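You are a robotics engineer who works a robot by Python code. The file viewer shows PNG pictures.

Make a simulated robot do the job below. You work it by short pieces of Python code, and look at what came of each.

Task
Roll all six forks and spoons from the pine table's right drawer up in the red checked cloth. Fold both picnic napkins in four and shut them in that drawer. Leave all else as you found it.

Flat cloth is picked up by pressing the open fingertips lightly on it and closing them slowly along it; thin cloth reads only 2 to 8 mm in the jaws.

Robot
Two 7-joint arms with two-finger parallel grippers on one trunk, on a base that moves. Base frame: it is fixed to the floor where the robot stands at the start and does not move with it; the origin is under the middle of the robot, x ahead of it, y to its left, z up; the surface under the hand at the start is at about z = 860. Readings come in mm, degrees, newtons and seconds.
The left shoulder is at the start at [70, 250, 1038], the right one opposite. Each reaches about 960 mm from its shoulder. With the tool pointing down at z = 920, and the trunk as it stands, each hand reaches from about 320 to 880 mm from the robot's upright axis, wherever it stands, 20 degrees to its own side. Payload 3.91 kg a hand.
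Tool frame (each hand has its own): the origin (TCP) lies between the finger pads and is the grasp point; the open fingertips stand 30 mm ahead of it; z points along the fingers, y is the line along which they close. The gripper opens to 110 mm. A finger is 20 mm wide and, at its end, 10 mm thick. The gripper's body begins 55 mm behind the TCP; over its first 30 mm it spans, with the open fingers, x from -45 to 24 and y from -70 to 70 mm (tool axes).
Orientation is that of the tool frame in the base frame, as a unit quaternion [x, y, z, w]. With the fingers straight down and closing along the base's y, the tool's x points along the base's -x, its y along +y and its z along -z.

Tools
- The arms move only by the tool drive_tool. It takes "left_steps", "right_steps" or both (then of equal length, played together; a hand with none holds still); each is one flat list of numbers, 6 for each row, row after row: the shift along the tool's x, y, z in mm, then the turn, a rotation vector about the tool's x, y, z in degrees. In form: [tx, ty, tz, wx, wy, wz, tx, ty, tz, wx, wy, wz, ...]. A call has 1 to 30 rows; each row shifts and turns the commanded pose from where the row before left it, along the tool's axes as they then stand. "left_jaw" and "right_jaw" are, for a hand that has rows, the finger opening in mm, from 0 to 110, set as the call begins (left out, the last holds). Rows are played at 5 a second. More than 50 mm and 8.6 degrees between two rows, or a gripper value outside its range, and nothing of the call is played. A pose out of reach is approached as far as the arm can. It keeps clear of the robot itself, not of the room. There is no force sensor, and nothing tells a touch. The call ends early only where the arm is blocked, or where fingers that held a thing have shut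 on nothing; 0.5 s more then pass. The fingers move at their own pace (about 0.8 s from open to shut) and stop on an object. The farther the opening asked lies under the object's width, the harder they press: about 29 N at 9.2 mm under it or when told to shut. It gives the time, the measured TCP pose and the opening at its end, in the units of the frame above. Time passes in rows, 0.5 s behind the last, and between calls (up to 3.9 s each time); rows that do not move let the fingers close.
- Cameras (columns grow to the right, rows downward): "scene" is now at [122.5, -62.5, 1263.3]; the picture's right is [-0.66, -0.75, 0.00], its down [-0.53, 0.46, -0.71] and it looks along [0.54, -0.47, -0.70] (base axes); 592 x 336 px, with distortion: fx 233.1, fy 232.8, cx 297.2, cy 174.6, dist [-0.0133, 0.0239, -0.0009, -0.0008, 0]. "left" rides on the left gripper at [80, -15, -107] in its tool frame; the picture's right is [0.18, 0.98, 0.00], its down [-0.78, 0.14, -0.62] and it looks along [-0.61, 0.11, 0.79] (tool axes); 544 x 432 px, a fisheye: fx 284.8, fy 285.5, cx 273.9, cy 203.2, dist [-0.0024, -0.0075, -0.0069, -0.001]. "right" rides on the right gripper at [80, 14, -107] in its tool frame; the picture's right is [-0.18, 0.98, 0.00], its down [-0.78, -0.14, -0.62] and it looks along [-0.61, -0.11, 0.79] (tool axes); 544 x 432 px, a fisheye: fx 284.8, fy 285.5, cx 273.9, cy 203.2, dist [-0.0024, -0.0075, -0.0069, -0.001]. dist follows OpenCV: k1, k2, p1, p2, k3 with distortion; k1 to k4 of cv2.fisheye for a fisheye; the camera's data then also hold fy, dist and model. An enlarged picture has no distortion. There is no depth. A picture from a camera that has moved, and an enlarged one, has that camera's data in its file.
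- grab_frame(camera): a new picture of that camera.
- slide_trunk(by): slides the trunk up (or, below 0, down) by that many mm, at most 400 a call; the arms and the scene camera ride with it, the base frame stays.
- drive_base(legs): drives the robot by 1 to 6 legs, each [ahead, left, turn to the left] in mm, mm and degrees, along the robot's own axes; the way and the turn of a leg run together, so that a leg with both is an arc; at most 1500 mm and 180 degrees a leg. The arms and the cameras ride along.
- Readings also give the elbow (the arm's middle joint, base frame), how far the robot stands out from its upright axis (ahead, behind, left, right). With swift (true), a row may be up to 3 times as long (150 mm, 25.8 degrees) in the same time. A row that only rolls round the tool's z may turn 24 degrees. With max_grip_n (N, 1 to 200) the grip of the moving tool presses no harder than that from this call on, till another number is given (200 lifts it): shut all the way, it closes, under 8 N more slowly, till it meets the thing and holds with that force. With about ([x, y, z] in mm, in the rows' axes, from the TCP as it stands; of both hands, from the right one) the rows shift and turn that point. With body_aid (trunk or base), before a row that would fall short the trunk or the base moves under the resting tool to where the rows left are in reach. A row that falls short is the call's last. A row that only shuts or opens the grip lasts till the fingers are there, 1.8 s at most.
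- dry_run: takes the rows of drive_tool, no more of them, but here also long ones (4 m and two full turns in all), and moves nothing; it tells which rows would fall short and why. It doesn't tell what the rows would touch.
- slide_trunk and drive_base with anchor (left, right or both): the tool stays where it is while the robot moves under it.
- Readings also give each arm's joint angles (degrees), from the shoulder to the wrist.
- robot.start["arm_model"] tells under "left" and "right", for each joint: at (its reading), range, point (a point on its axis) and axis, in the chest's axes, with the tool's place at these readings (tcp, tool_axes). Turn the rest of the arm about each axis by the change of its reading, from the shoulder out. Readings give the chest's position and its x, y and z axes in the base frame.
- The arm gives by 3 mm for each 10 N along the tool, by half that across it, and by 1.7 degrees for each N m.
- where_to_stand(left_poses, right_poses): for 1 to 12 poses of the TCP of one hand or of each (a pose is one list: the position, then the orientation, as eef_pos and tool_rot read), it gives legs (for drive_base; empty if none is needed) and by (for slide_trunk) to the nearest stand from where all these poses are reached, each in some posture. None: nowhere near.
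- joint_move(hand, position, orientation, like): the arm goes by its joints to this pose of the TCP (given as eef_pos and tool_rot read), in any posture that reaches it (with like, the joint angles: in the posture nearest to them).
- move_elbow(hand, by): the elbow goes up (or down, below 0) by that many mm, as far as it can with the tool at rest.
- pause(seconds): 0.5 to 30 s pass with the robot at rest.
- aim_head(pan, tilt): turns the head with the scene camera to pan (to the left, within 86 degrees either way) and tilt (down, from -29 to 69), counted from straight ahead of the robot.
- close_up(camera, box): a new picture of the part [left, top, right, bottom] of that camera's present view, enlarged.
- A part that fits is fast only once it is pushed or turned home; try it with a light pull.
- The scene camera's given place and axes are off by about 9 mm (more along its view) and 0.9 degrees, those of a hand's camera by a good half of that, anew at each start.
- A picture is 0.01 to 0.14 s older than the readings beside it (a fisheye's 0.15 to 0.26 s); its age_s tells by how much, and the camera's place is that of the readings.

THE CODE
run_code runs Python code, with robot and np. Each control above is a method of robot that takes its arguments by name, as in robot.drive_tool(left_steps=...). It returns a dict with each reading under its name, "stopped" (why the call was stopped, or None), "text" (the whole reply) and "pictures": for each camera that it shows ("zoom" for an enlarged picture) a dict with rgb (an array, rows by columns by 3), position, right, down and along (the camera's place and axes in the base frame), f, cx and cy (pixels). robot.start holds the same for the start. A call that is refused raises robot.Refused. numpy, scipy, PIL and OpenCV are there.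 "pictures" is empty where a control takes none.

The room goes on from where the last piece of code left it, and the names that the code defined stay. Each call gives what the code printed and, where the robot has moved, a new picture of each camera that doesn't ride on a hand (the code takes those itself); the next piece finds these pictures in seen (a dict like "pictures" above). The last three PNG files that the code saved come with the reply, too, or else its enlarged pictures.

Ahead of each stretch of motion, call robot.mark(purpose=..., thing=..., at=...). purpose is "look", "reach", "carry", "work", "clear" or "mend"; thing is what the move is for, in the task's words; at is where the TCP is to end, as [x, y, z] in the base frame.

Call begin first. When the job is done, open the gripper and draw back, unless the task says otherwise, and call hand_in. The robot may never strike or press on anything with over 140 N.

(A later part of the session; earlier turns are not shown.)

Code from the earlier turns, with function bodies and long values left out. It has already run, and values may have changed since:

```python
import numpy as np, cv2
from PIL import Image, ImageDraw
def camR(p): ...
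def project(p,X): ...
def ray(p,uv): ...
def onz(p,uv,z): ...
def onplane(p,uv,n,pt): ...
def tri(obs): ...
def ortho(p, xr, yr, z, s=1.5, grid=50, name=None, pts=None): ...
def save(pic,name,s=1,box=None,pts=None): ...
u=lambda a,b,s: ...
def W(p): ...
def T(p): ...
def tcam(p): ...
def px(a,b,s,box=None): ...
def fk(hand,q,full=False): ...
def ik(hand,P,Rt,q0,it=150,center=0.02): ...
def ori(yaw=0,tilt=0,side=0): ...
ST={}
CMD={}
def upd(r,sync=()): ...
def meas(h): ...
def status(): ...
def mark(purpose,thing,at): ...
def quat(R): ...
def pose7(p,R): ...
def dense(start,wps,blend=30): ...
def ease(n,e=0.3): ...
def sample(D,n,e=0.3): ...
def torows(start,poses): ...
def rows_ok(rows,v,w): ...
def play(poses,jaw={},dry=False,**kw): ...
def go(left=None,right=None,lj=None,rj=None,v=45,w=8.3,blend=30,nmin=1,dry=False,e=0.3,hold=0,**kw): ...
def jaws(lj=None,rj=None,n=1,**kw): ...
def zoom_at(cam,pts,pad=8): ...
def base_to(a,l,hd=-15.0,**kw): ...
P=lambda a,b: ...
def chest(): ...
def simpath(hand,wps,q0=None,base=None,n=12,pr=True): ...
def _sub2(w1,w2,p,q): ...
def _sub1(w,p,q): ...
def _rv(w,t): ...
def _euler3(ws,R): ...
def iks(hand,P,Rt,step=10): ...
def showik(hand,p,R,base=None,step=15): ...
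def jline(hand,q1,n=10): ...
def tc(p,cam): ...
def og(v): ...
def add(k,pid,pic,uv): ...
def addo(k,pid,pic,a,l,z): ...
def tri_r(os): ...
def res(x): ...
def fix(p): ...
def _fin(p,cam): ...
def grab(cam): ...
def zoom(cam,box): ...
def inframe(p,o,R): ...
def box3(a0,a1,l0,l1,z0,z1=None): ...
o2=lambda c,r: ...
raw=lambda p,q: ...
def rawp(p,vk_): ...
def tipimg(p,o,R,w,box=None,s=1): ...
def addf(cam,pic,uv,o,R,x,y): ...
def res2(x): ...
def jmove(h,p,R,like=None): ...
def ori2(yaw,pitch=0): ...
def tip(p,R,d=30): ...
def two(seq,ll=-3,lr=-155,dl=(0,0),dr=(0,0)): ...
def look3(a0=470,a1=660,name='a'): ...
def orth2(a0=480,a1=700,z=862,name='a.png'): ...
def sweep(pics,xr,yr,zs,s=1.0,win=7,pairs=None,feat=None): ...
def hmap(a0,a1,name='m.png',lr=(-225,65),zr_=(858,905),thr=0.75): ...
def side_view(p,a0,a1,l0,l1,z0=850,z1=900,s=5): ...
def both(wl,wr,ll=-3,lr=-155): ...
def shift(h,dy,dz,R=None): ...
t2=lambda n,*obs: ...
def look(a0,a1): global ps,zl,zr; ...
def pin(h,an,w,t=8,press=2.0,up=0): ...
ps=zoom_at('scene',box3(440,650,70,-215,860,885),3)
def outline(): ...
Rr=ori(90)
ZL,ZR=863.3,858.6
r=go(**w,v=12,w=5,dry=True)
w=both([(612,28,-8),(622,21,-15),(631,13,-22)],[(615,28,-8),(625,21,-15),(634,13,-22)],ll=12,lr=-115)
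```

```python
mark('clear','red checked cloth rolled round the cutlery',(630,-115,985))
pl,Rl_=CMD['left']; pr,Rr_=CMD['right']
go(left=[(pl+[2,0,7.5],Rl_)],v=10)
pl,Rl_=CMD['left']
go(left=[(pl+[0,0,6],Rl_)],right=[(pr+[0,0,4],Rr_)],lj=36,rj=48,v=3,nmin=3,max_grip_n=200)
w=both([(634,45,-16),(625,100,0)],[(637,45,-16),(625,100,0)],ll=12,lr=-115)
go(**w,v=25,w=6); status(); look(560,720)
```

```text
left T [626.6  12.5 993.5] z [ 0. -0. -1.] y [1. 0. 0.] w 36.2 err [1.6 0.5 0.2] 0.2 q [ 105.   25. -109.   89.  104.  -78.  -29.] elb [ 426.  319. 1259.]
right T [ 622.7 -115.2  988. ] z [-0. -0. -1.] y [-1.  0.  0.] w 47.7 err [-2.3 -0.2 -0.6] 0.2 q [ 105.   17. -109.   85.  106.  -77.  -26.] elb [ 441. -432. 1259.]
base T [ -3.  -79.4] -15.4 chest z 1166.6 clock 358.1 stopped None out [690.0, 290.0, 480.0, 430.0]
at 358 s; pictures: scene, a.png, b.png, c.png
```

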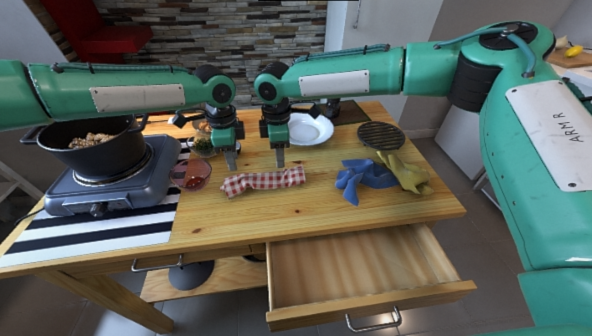

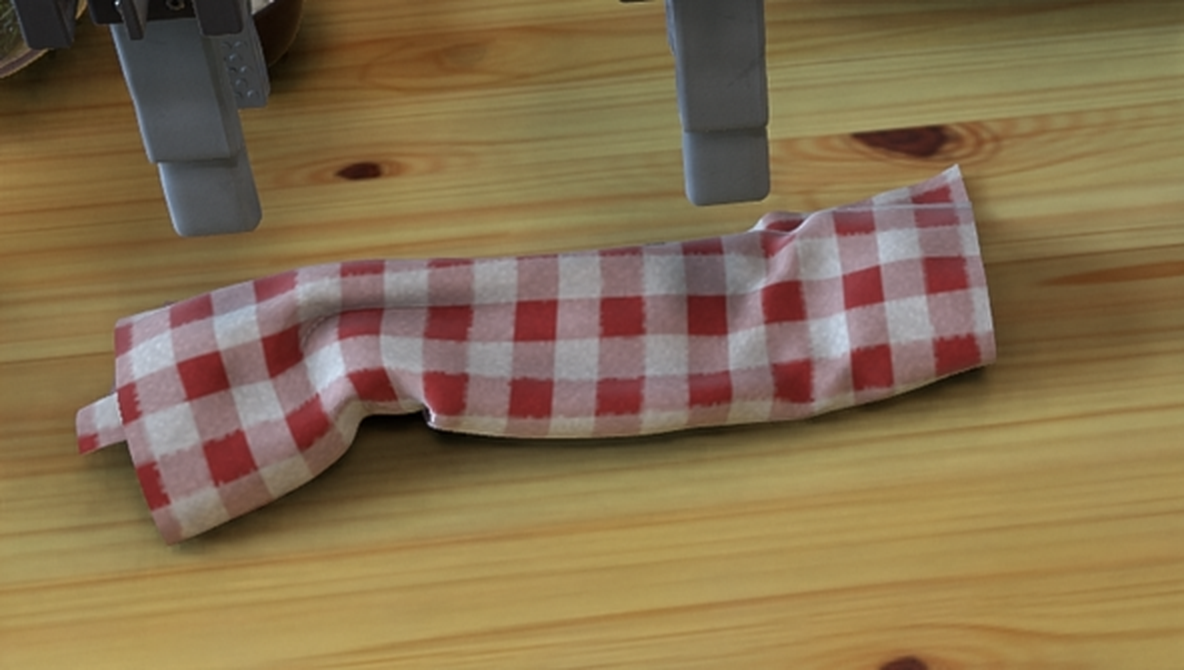

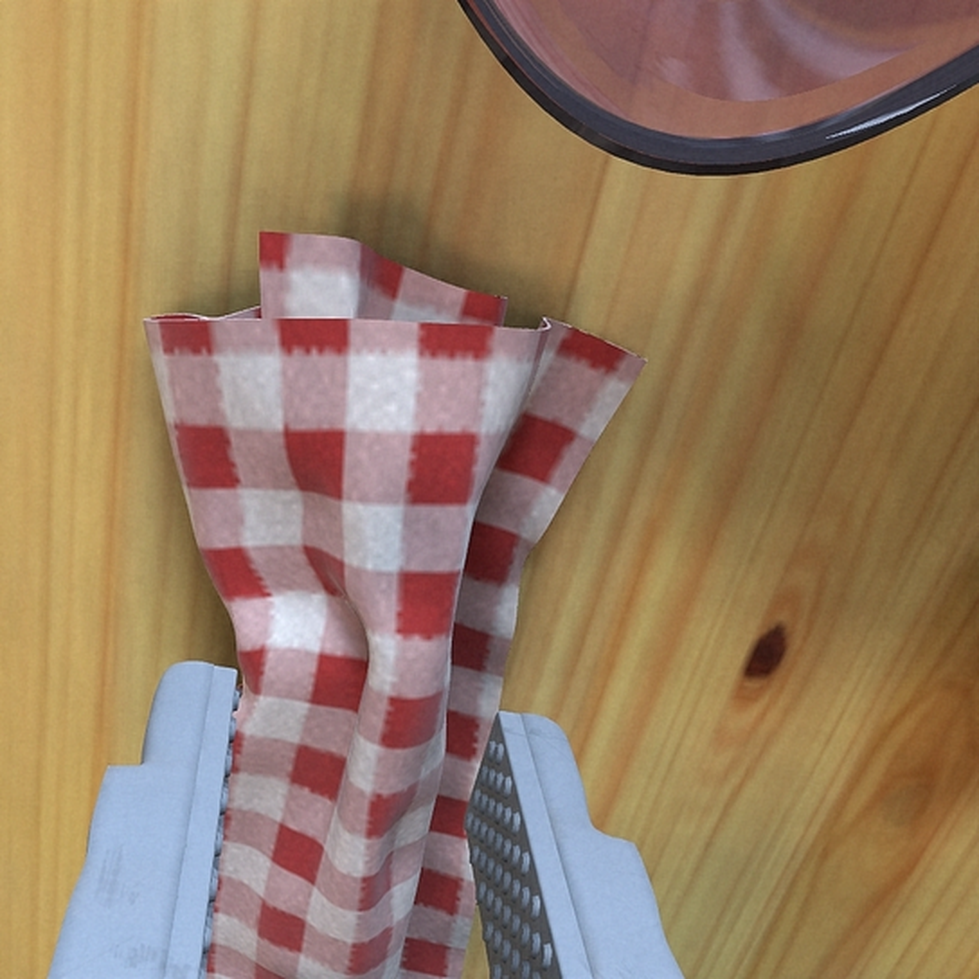

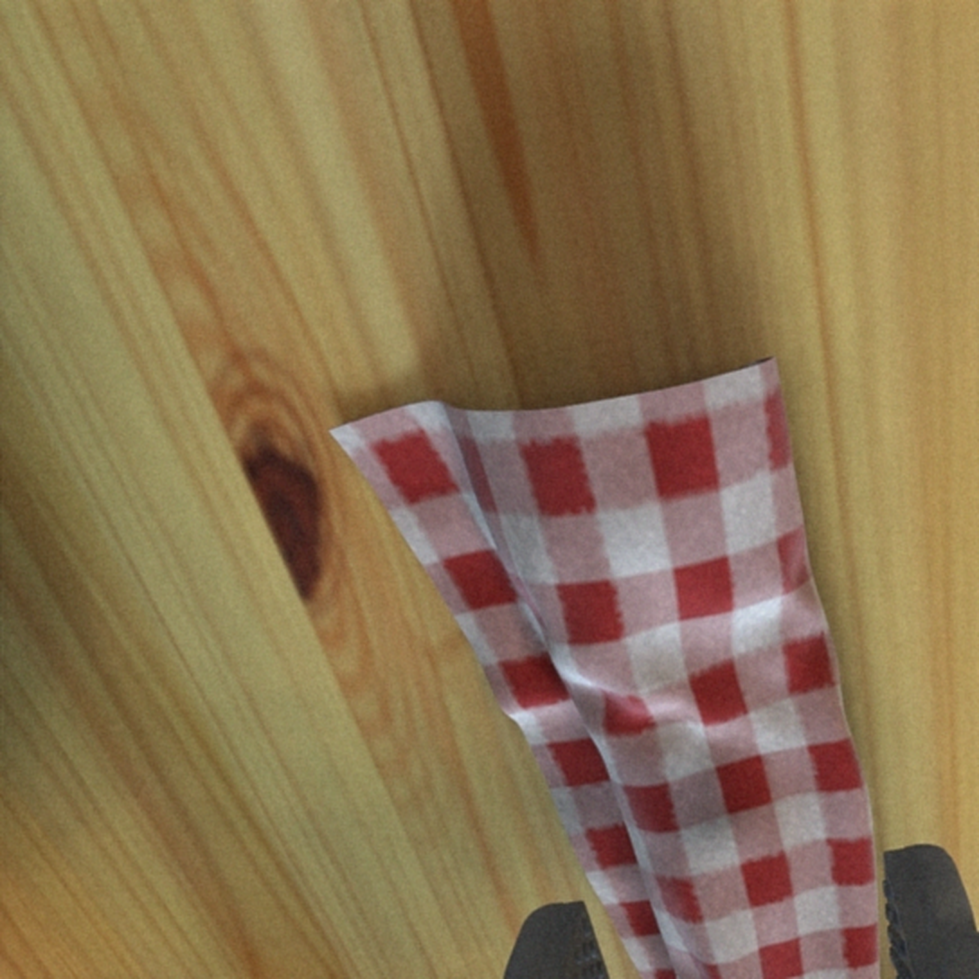

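```python
p=onz(ps,px(428,415,2),868); print(p)
z=zoom_at('scene',box3(p[0]-25,p[0]+25,p[1]-35,p[1]+35,860,885),2); save(z,'a.png',2)
z=zoom_at('left',box3(p[0]-25,p[0]+25,p[1]-35,p[1]+35,860,885),2); save(z,'b.png',1.5)
hmap(570,700,name='c.png')
```

```text
[613.51849404 -28.34692556 868.        ]
l 30   .   .   .   .  22  22   .  28  28  32  32  34  34  34   .   .   .   .   .   .   .   .   .  10   .
l 0   .  -2   .   .   .   .   .   .   .  28   .   .   .   .   .   .   .   .   .   .   .   .   .  11  13
l -25   .   .   .   .   .   .   .   .   .   .   .   .  -2  -2  -2   8   .   .   .   .  37   .   .   .  11
l -50   .  32   .   .   .  22   .  29  26  26   .  31   .   .   .   .   .   .   .   .   .   .   .   .   .
l -80   2   1   .   .  20  20  23   .   .  28  28   .   .   .   .   .   .   .   .   .   .   .   .   7   7
l -110   2   2   .   .  19  19  17   .  25  25  23  29   .  35  34   .   .   .   .   .   .   .   .   .   .
l -135   2   .   2   .   .  13  13  19  19  25  25  31   .   .   .   .   .   .   .   .   .   .   .   .   .
l -160   .   .   .   2   .   .   .  25  31  31  34  35  37  37  35  34  34   .  11   .   .   .   .   7   .
l -190   .   .   .   2   2   .   .  35  35  38  38  38  37   .   .   .   .   .   .   .   .  11  10  10  10
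a     575 580 585 590 595 600 605 610 615 620 625 630 635 640 645 650 655 660 665 670 675 680 685 690 695
at 358 s; pictures: a.png, b.png, c.png
```

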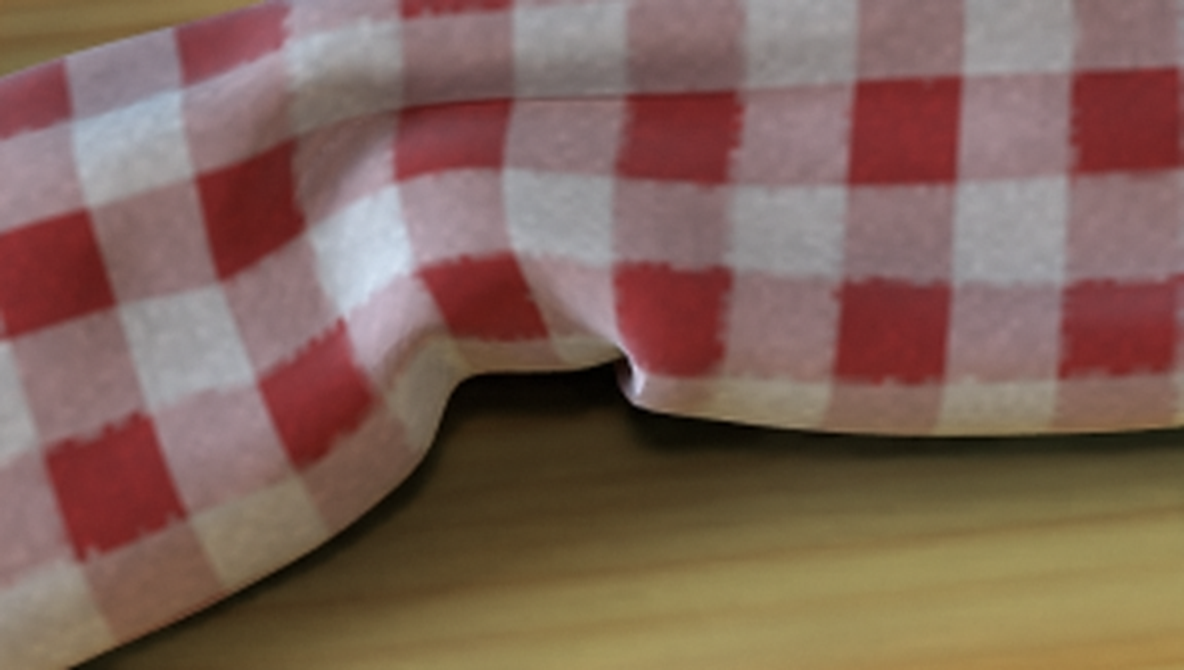

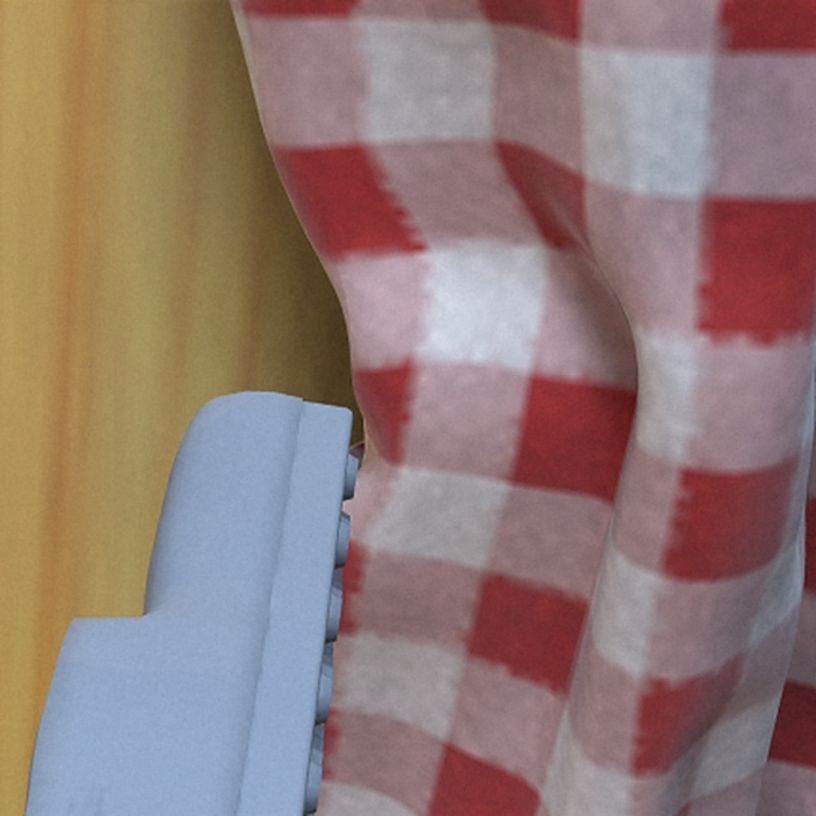

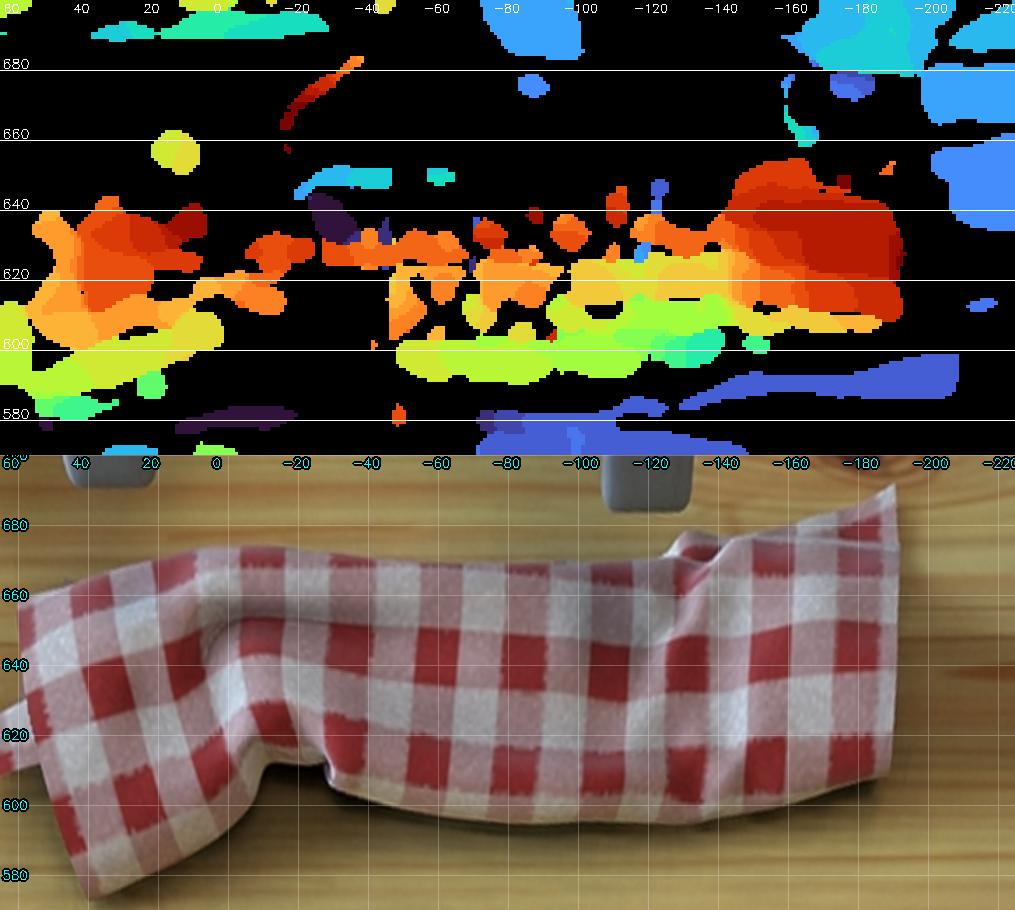

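```python
n1=zoom_at('scene',box3(490,740,-265,-610,860,900),2); save(n1,'a.png',2.2)
n2=zoom_at('right',box3(490,740,-265,-610,860,900),2); save(n2,'b.png',2.0)
Image.fromarray(ortho(n1,(470,760),(-630,-250),865,3,grid=50)).save('c.png')
print(n1['position'],n2['position'])
```

```text
Traceback (most recent call last):
  File "code148", line 2, in <module>
    n2=zoom_at('right',box3(490,740,-265,-610,860,900),2); save(n2,'b.png',2.0)
Refused: the box must be [left, top, right, bottom]
at 358 s; pictures: a.png
```

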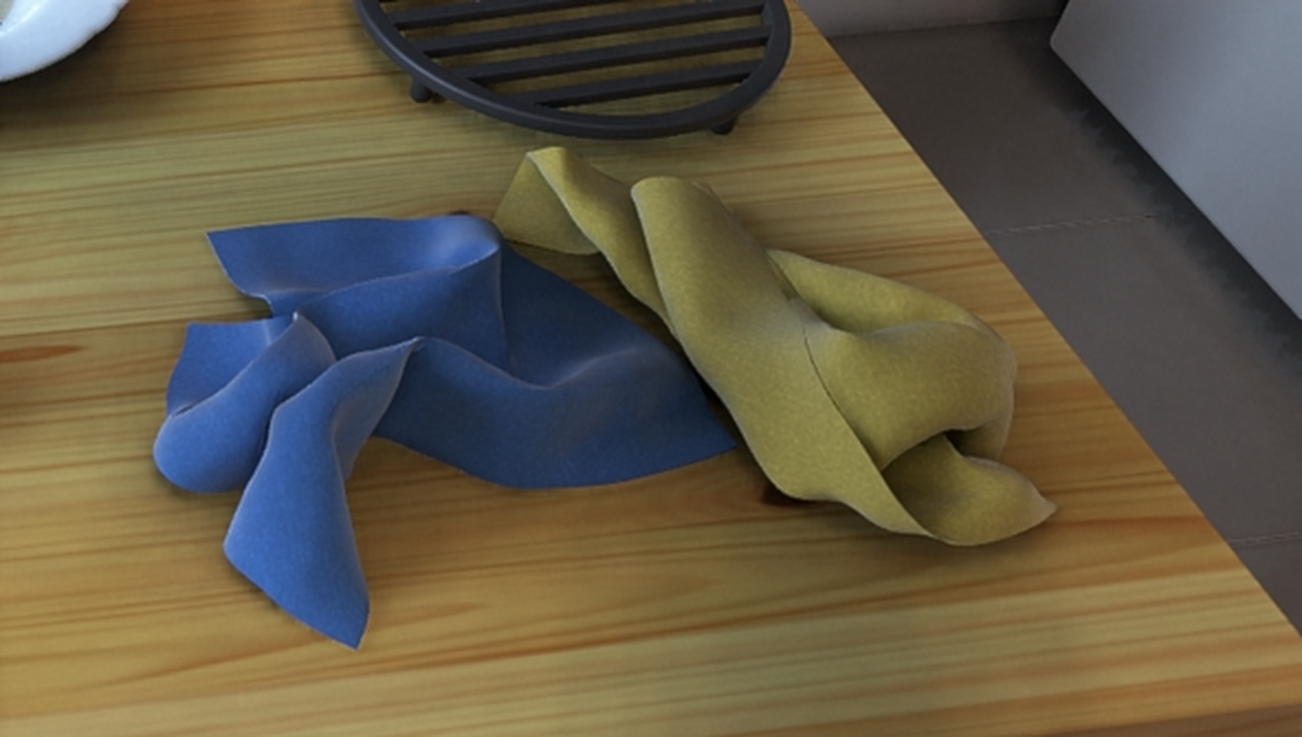

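```python
mark('reach','blue picnic napkin',(598,-366,988))
base_to(-28,-330); status()
r=upd(robot.aim_head(pan=-8,tilt=50))
n1=zoom_at('scene',box3(490,740,-265,-610,860,900),2); save(n1,'a.png',2.2)
pl_=grab('left'); pr_=grab('right'); save(pl_,'b.png',2); save(pr_,'c.png',2)
```

```text
left T [ 601.6 -235.8  993.5] z [-0. -0. -1.] y [ 1.    0.01 -0.  ] w 36.2 err [0. 0. 0.] 0.0 q [ 105.   25. -109.   89.  104.  -78.  -29.] elb [ 399.   71. 1259.]
right T [ 599.5 -362.3  988.3] z [-0. -0. -1.] y [-1.   -0.01  0.  ] w 47.7 err [0. 0. 0.] 0.0 q [ 105.   17. -109.   85.  106.  -77.  -26.] elb [ 420. -679. 1260.]
base T [ -27.7 -330.9] -14.6 chest z 1166.9 clock 360.3 stopped None out [690.0, 290.0, 480.0, 430.0]
at 361 s; pictures: scene, a.png, b.png, c.png
```

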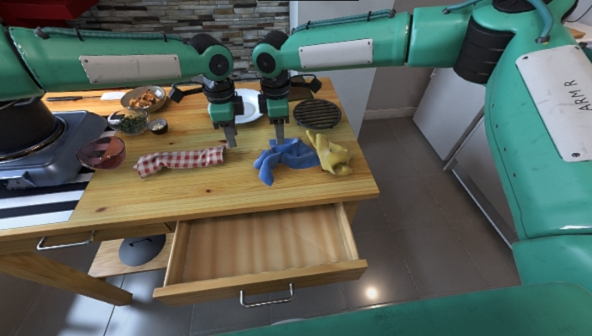

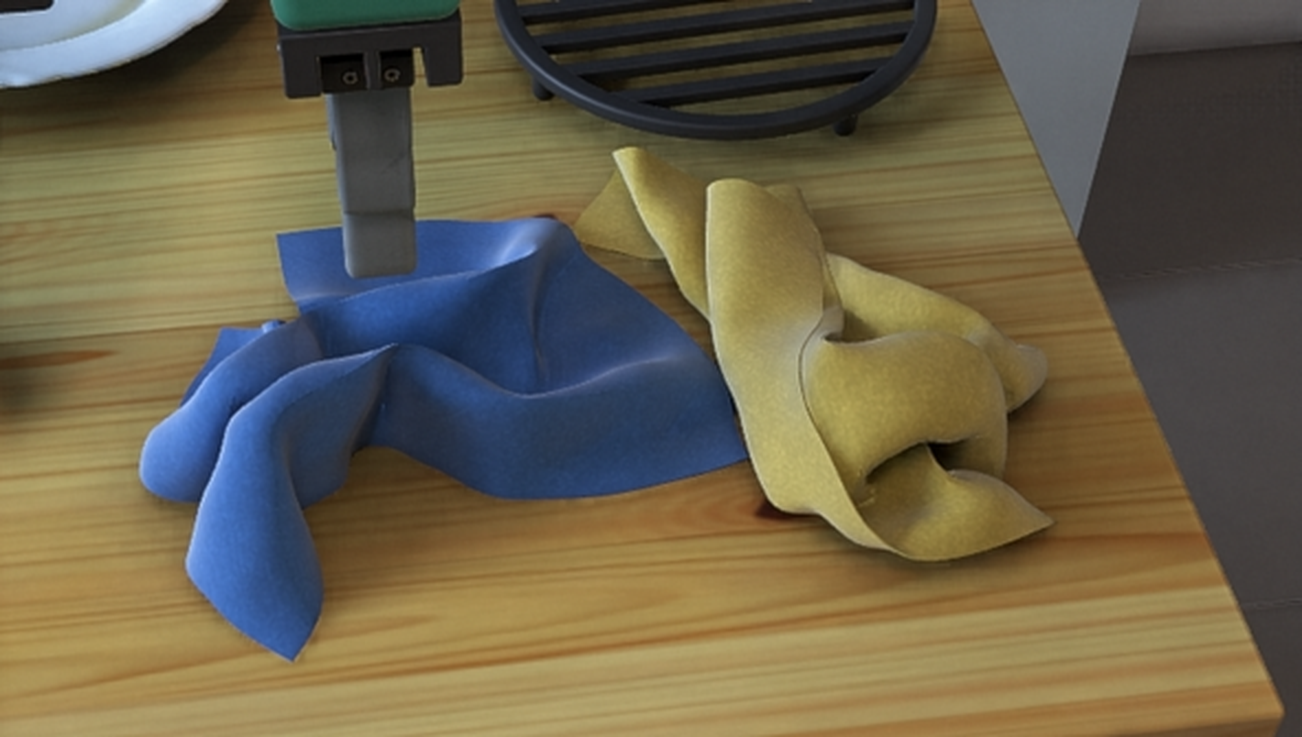

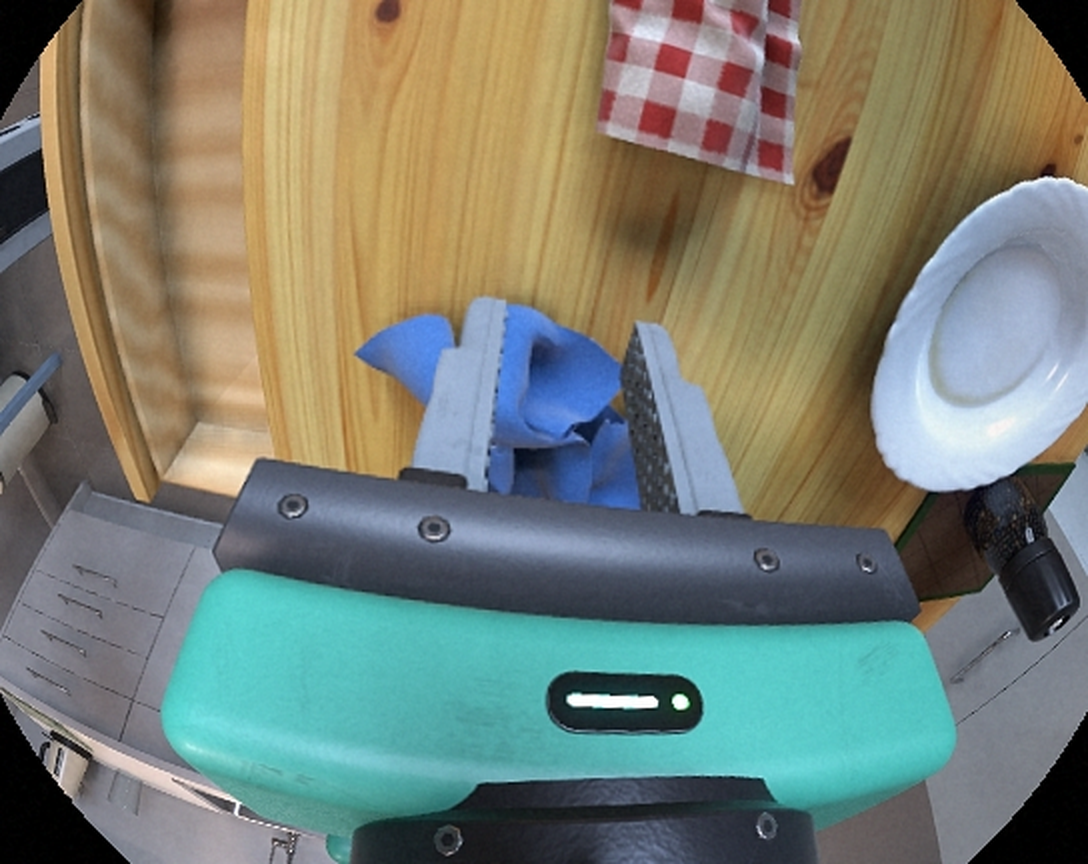

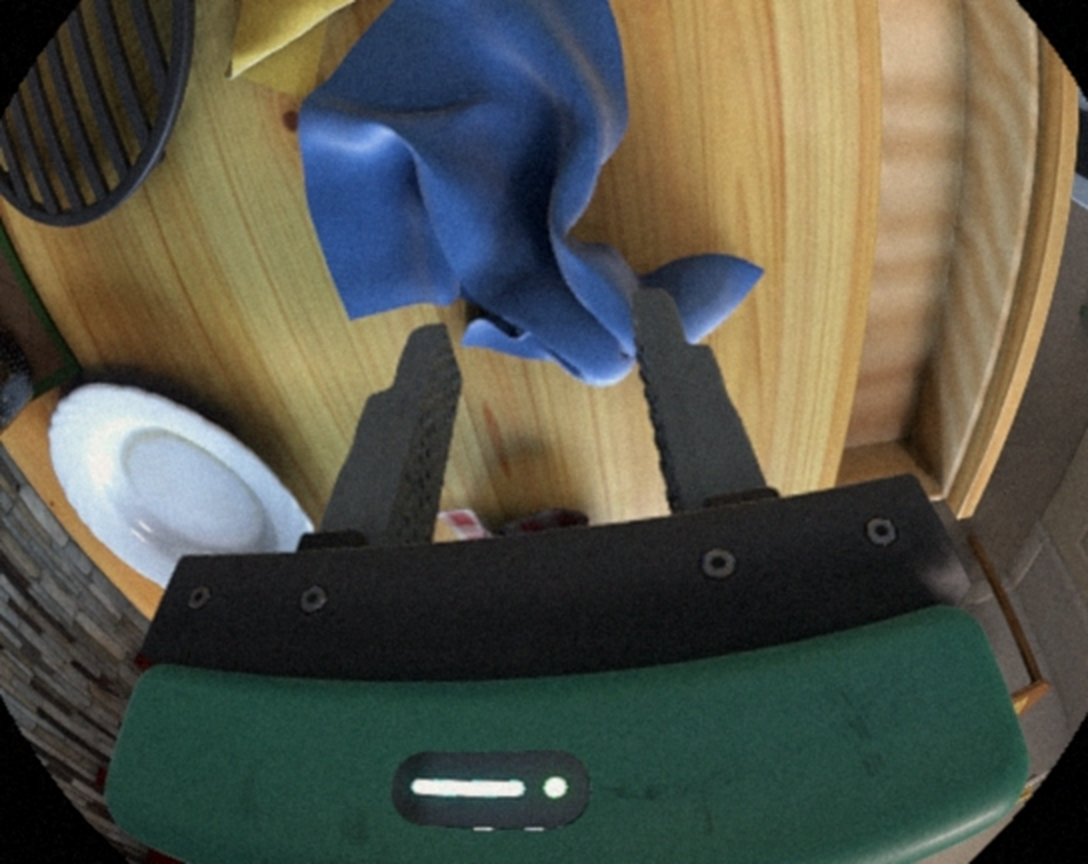

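```python
nl=zoom_at('left',box3(490,700,-260,-370,860,900),4); save(nl,'a.png',2.2)
nr=zoom_at('right',box3(490,720,-265,-460,860,900),4); save(nr,'b.png',2.2)
n3=zoom_at('scene',box3(495,705,-270,-400,860,900),1); save(n3,'c.png',2.2)
print(nl['rgb'].shape,nr['rgb'].shape,n3['rgb'].shape)
```

```text
(544, 544, 3) (544, 544, 3) (335, 592, 3)
at 361 s; pictures: a.png, b.png, c.png
```

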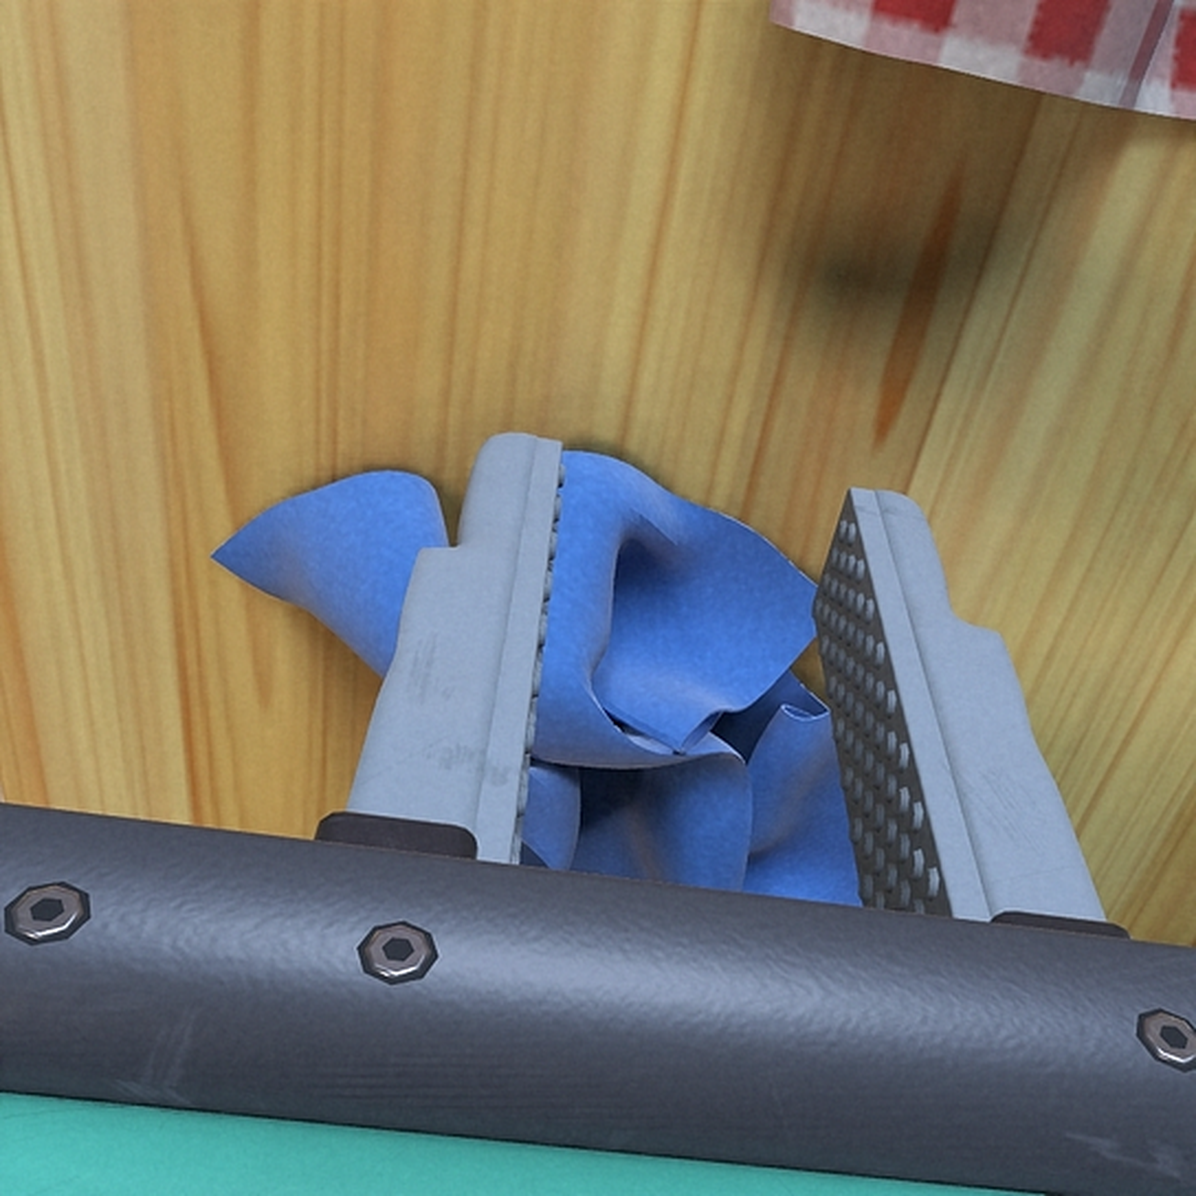

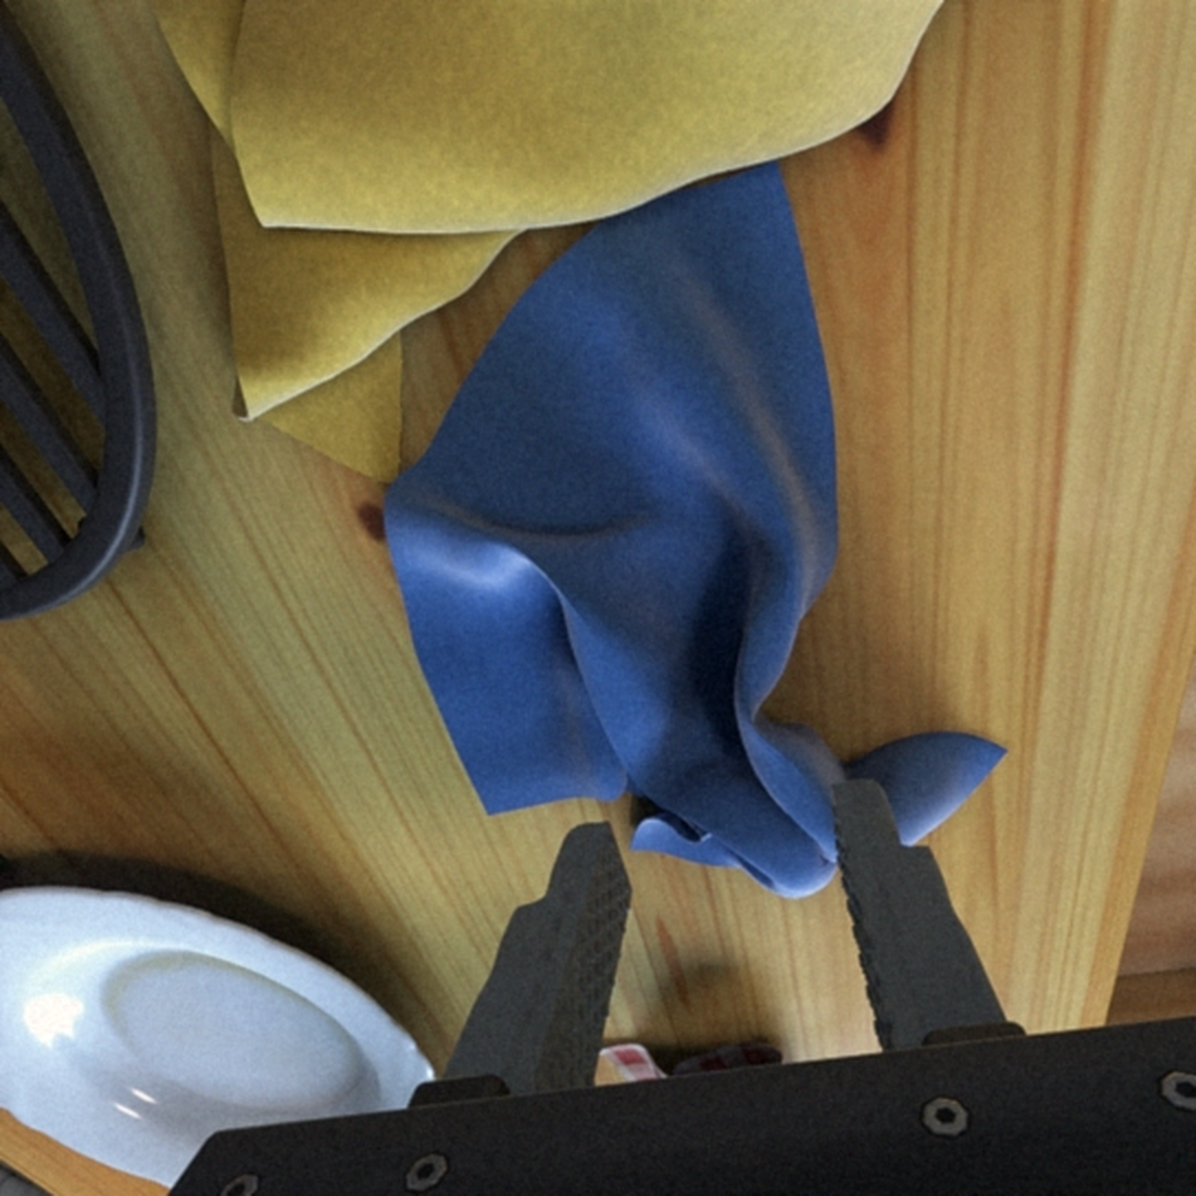

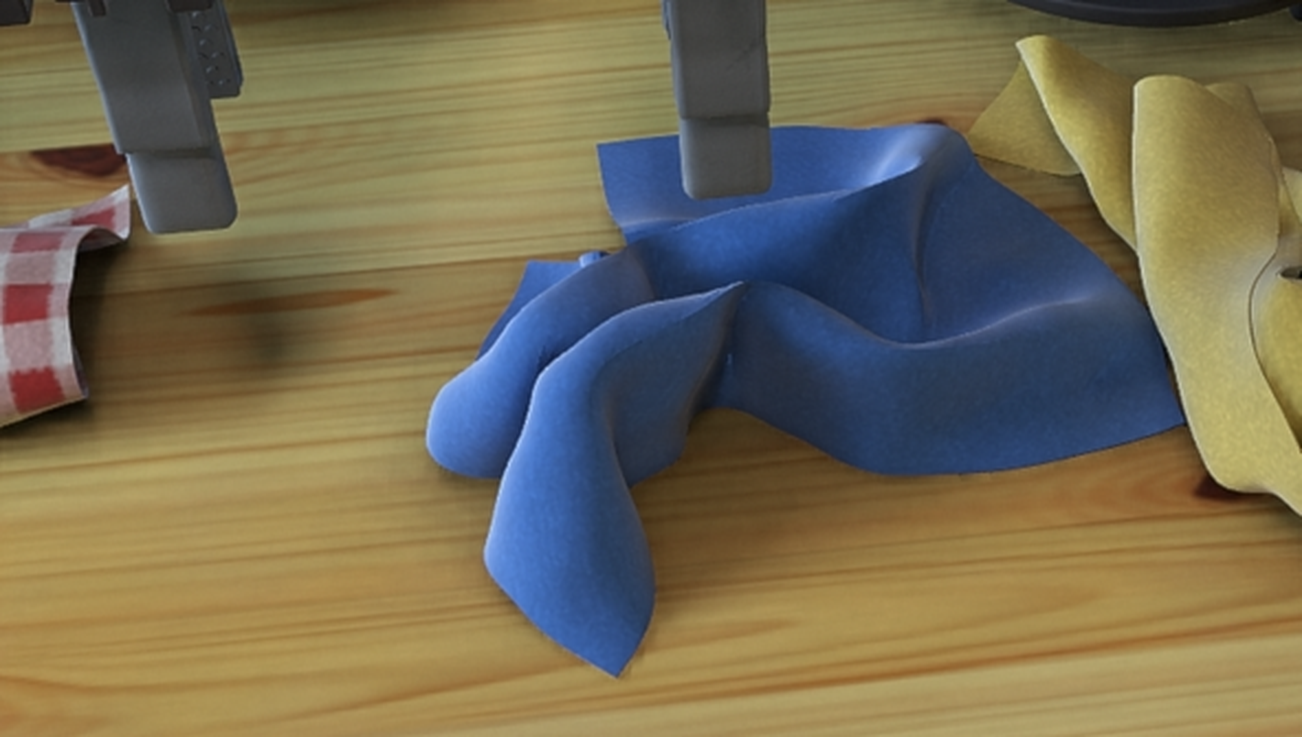

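```python
t2('C',(n3,(618,677),2.2),(nl,(211,558),2.2),(nr,(1007,749),2.2))
t2('A',(n3,(597,144),2.2),(nr,(489,814),2.2))
t2('D',(n3,(528,262),2.2),(nr,(631,850),2.2))
t2('CDbend',(n3,(485,555),2.2),(nl,(400,471),2.2))
for nm,p,uv in (('B1',n3,(1183,425)),('B2',nr,(777,162)),('BC',n3,(900,474)),('BC',nr,(836,550)),('BCnearC',n3,(655,595)),('BCnearC',nr,(950,732)),('BC3',n3,(632,487)),('BC3',nr,(860,760))):
    print(nm,onz(p,px(*uv,2.2),861).round(1))
ims=[ortho(p,(480,620),(-380,-260),863,4,grid=20) for p in (n3,nl,nr)]
Image.fromarray(np.hstack(ims)).save('a.png')
```

```text
C [ 505.6 -323.7  860.1] [0.9, 1.5, 0.9]
A [ 697.4 -329.8  863.3] [2.0, 2.0]
D [ 647.5 -307.6  866.5] [1.4, 1.4]
CDbend [ 548.5 -291.9  861. ] [0.9, 0.9]
B1 [ 569.6 -479.5  861. ]
B2 [ 567.8 -477.6  861. ]
BC [ 561.8 -401.4  861. ]
BC [ 560.4 -397.3  861. ]
BCnearC [ 529. -334.  861.]
BCnearC [ 525.2 -333.8  861. ]
BC3 [ 566.2 -330.4  861. ]
BC3 [ 556.9 -328.6  861. ]
at 361 s; pictures: a.png
```

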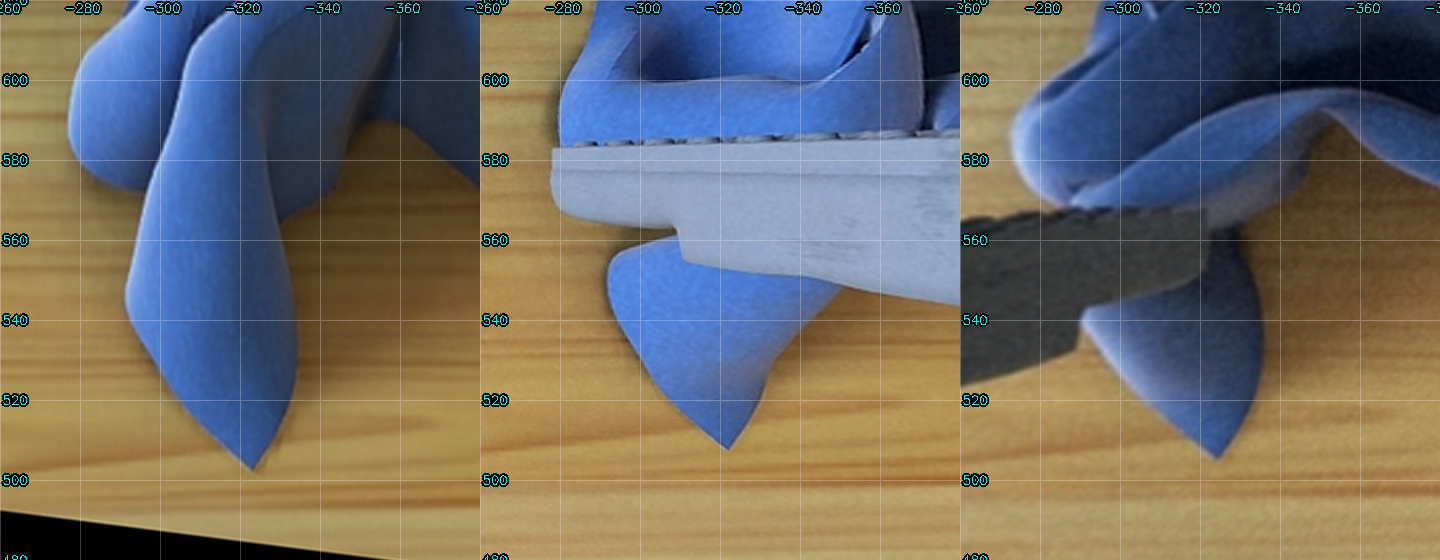

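```python
RC=ori(8)
wl=[tip((545,-300,ZL+75),ori(-20)),tip((528,-318,ZL+38),RC)]
wr=[tip((575,-470,ZR+100),Rr)]
go(left=wl,right=wr,dry=True)
mark('reach','blue picnic napkin',wl[-1][0])
go(left=wl,right=wr,lj=42,rj=34); status()
nl=zoom_at('left',box3(495,580,-280,-355,860,890),4); save(nl,'a.png',1.8)
nr=zoom_at('right',box3(530,640,-380,-520,860,890),4); save(nr,'b.png',1.8)
Image.fromarray(ortho(nl,(480,600),(-380,-260),861,6,grid=10)).save('c.png')
```

```text
DRY every row is in reach
left T [ 528.1 -317.7  931.3] z [-0.  0. -1.] y [-0.14  0.99  0.  ] w 42.2 err [0.1 0.3 0. ] 0.3 q [ 107.   14. -118.   97.  105.  -65.   83.] elb [ 416.    4. 1274.]
right T [ 575.1 -469.9  988.2] z [-0.  0. -1.] y [-1. -0.  0.] w 33.8 err [ 0.1  0.1 -0.4] 0.3 q [ 107.   32. -111.   97.  103.  -76.  -29.] elb [ 380. -776. 1263.]
base T [ -27.7 -330.9] -14.5 chest z 1166.8 clock 365.6 stopped None out [660.0, 290.0, 410.0, 530.0]
at 366 s; pictures: scene, a.png, b.png, c.png
```

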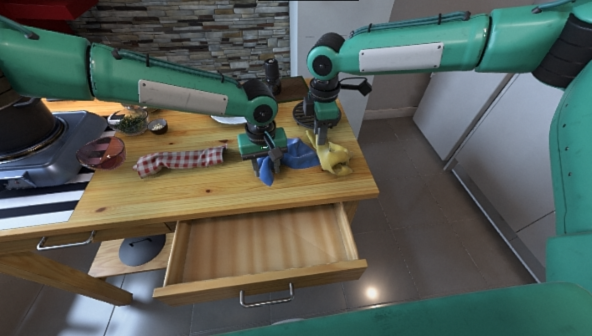

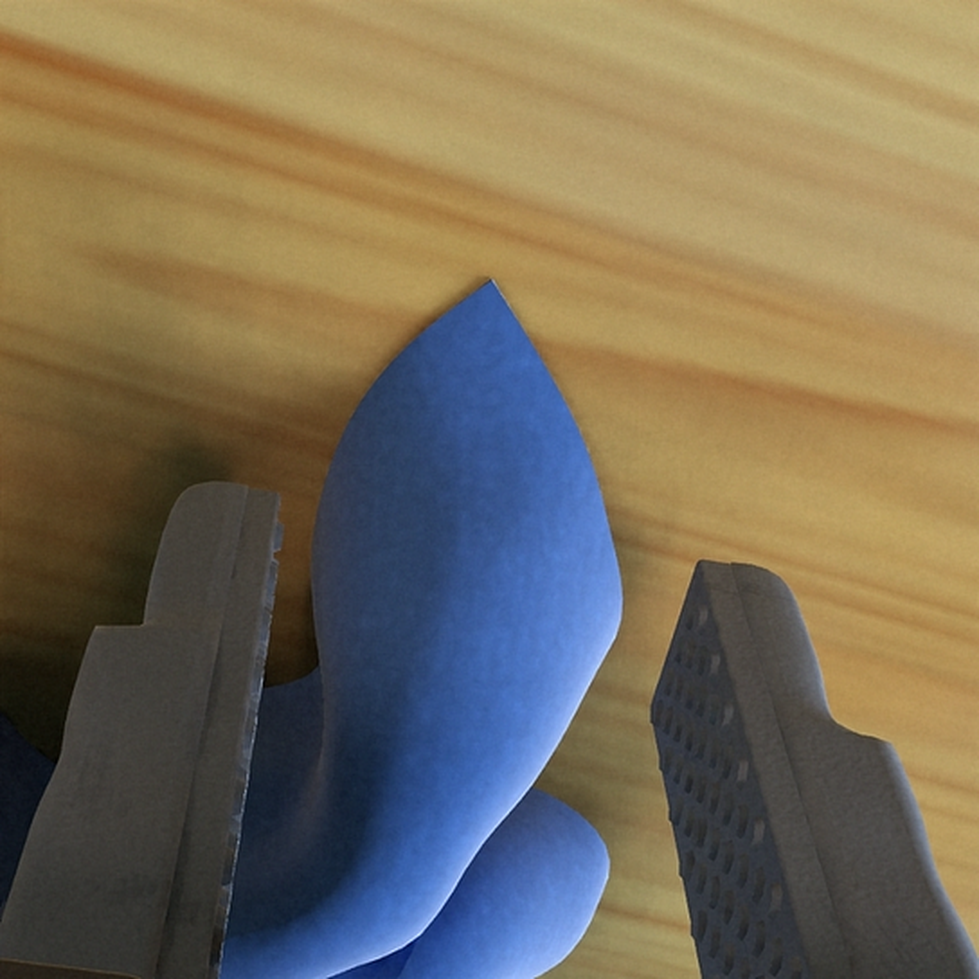

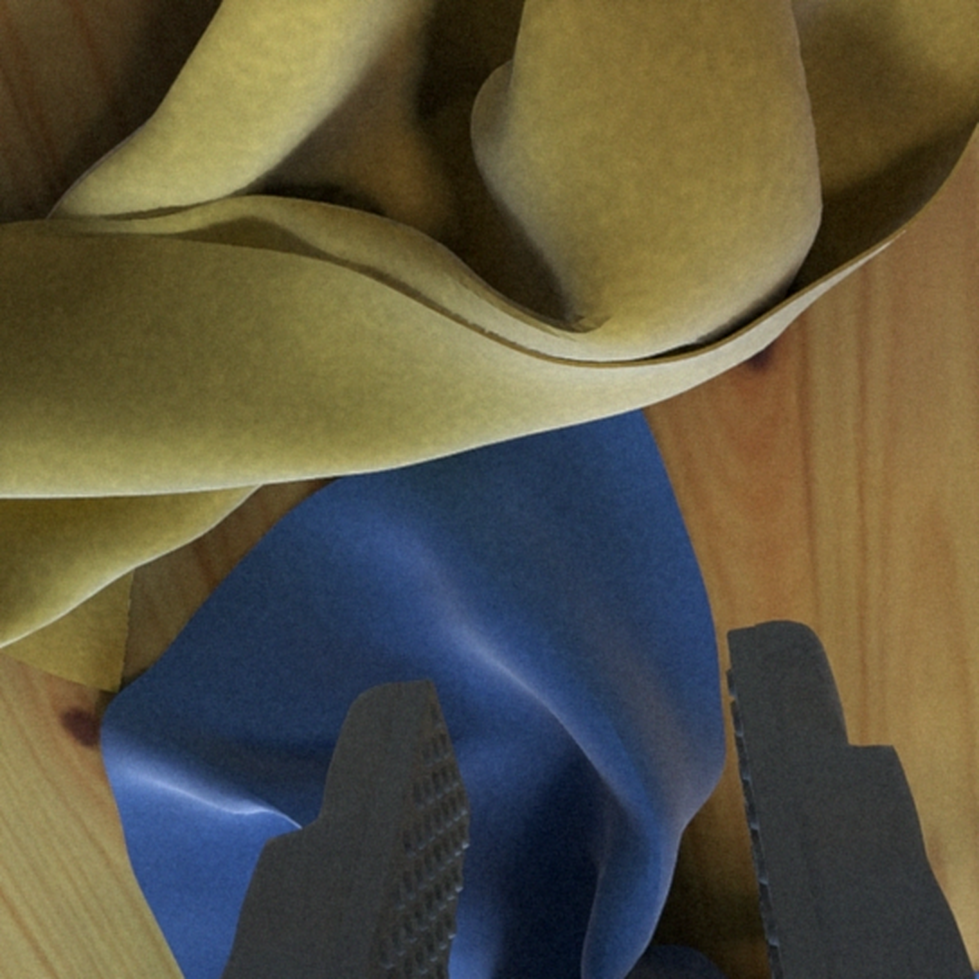

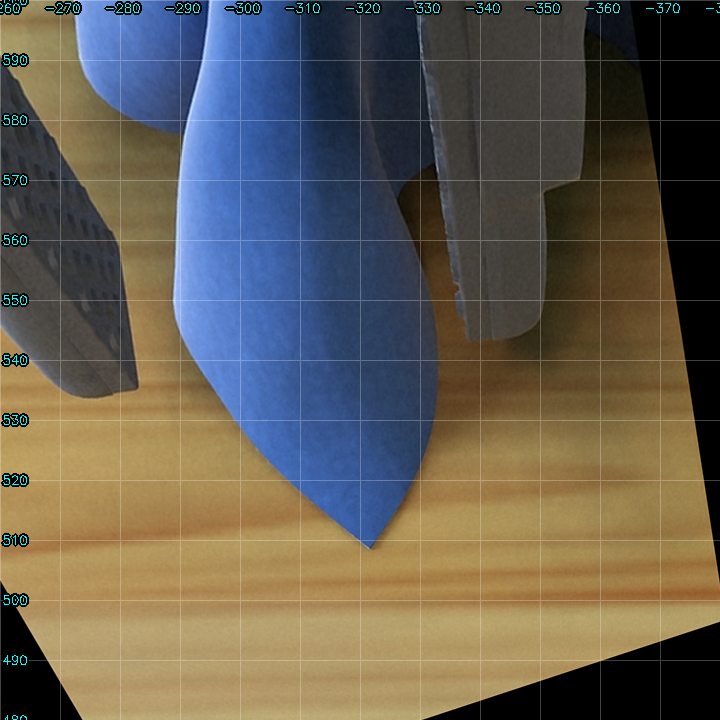

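```python
RC=ori(12)
mark('reach','blue picnic napkin',tip((527,-316,861.7),RC)[0])
go(left=[tip((527,-316,861.7),RC)],v=14); status()
jaws(lj=0,n=1,max_grip_n=7); jaws(lj=0,n=1,max_grip_n=20); status()
nl=zoom_at('left',box3(495,580,-280,-355,860,890),4); save(nl,'a.png',1.8)
```

```text
left T [ 526.6 -316.   892.2] z [ 0.  0. -1.] y [-0.2   0.98  0.  ] w 42.2 err [-0.4  0.   0.5] 0.2 q [ 105.   14. -121.   97.  102.  -62.   88.] elb [ 422.   -2. 1256.]
right T [ 575.  -469.9  988.2] z [-0.  0. -1.] y [-1. -0.  0.] w 33.8 err [ 0.   0.1 -0.4] 0.3 q [ 107.   32. -111.   97.  103.  -76.  -29.] elb [ 380. -776. 1263.]
base T [ -27.7 -330.9] -14.5 chest z 1166.6 clock 367.2 stopped None out [660.0, 290.0, 400.0, 530.0]
left T [ 527.2 -315.2  892.4] z [-0. -0. -1.] y [-0.21  0.98 -0.  ] w 2.2 err [0.2 0.8 0.7] 0.3 q [ 104.   14. -121.   97.  102.  -62.   88.] elb [ 422.    0. 1255.]
right T [ 574.9 -470.   988.2] z [-0.  0. -1.] y [-1. -0.  0.] w 33.8 err [-0.1 -0.  -0.4] 0.3 q [ 107.   32. -111.   97.  103.  -76.  -29.] elb [ 380. -776. 1263.]
base T [ -27.7 -330.9] -14.5 chest z 1166.6 clock 371.1 stopped None out [660.0, 290.0, 400.0, 530.0]
at 371 s; pictures: scene, a.png
```

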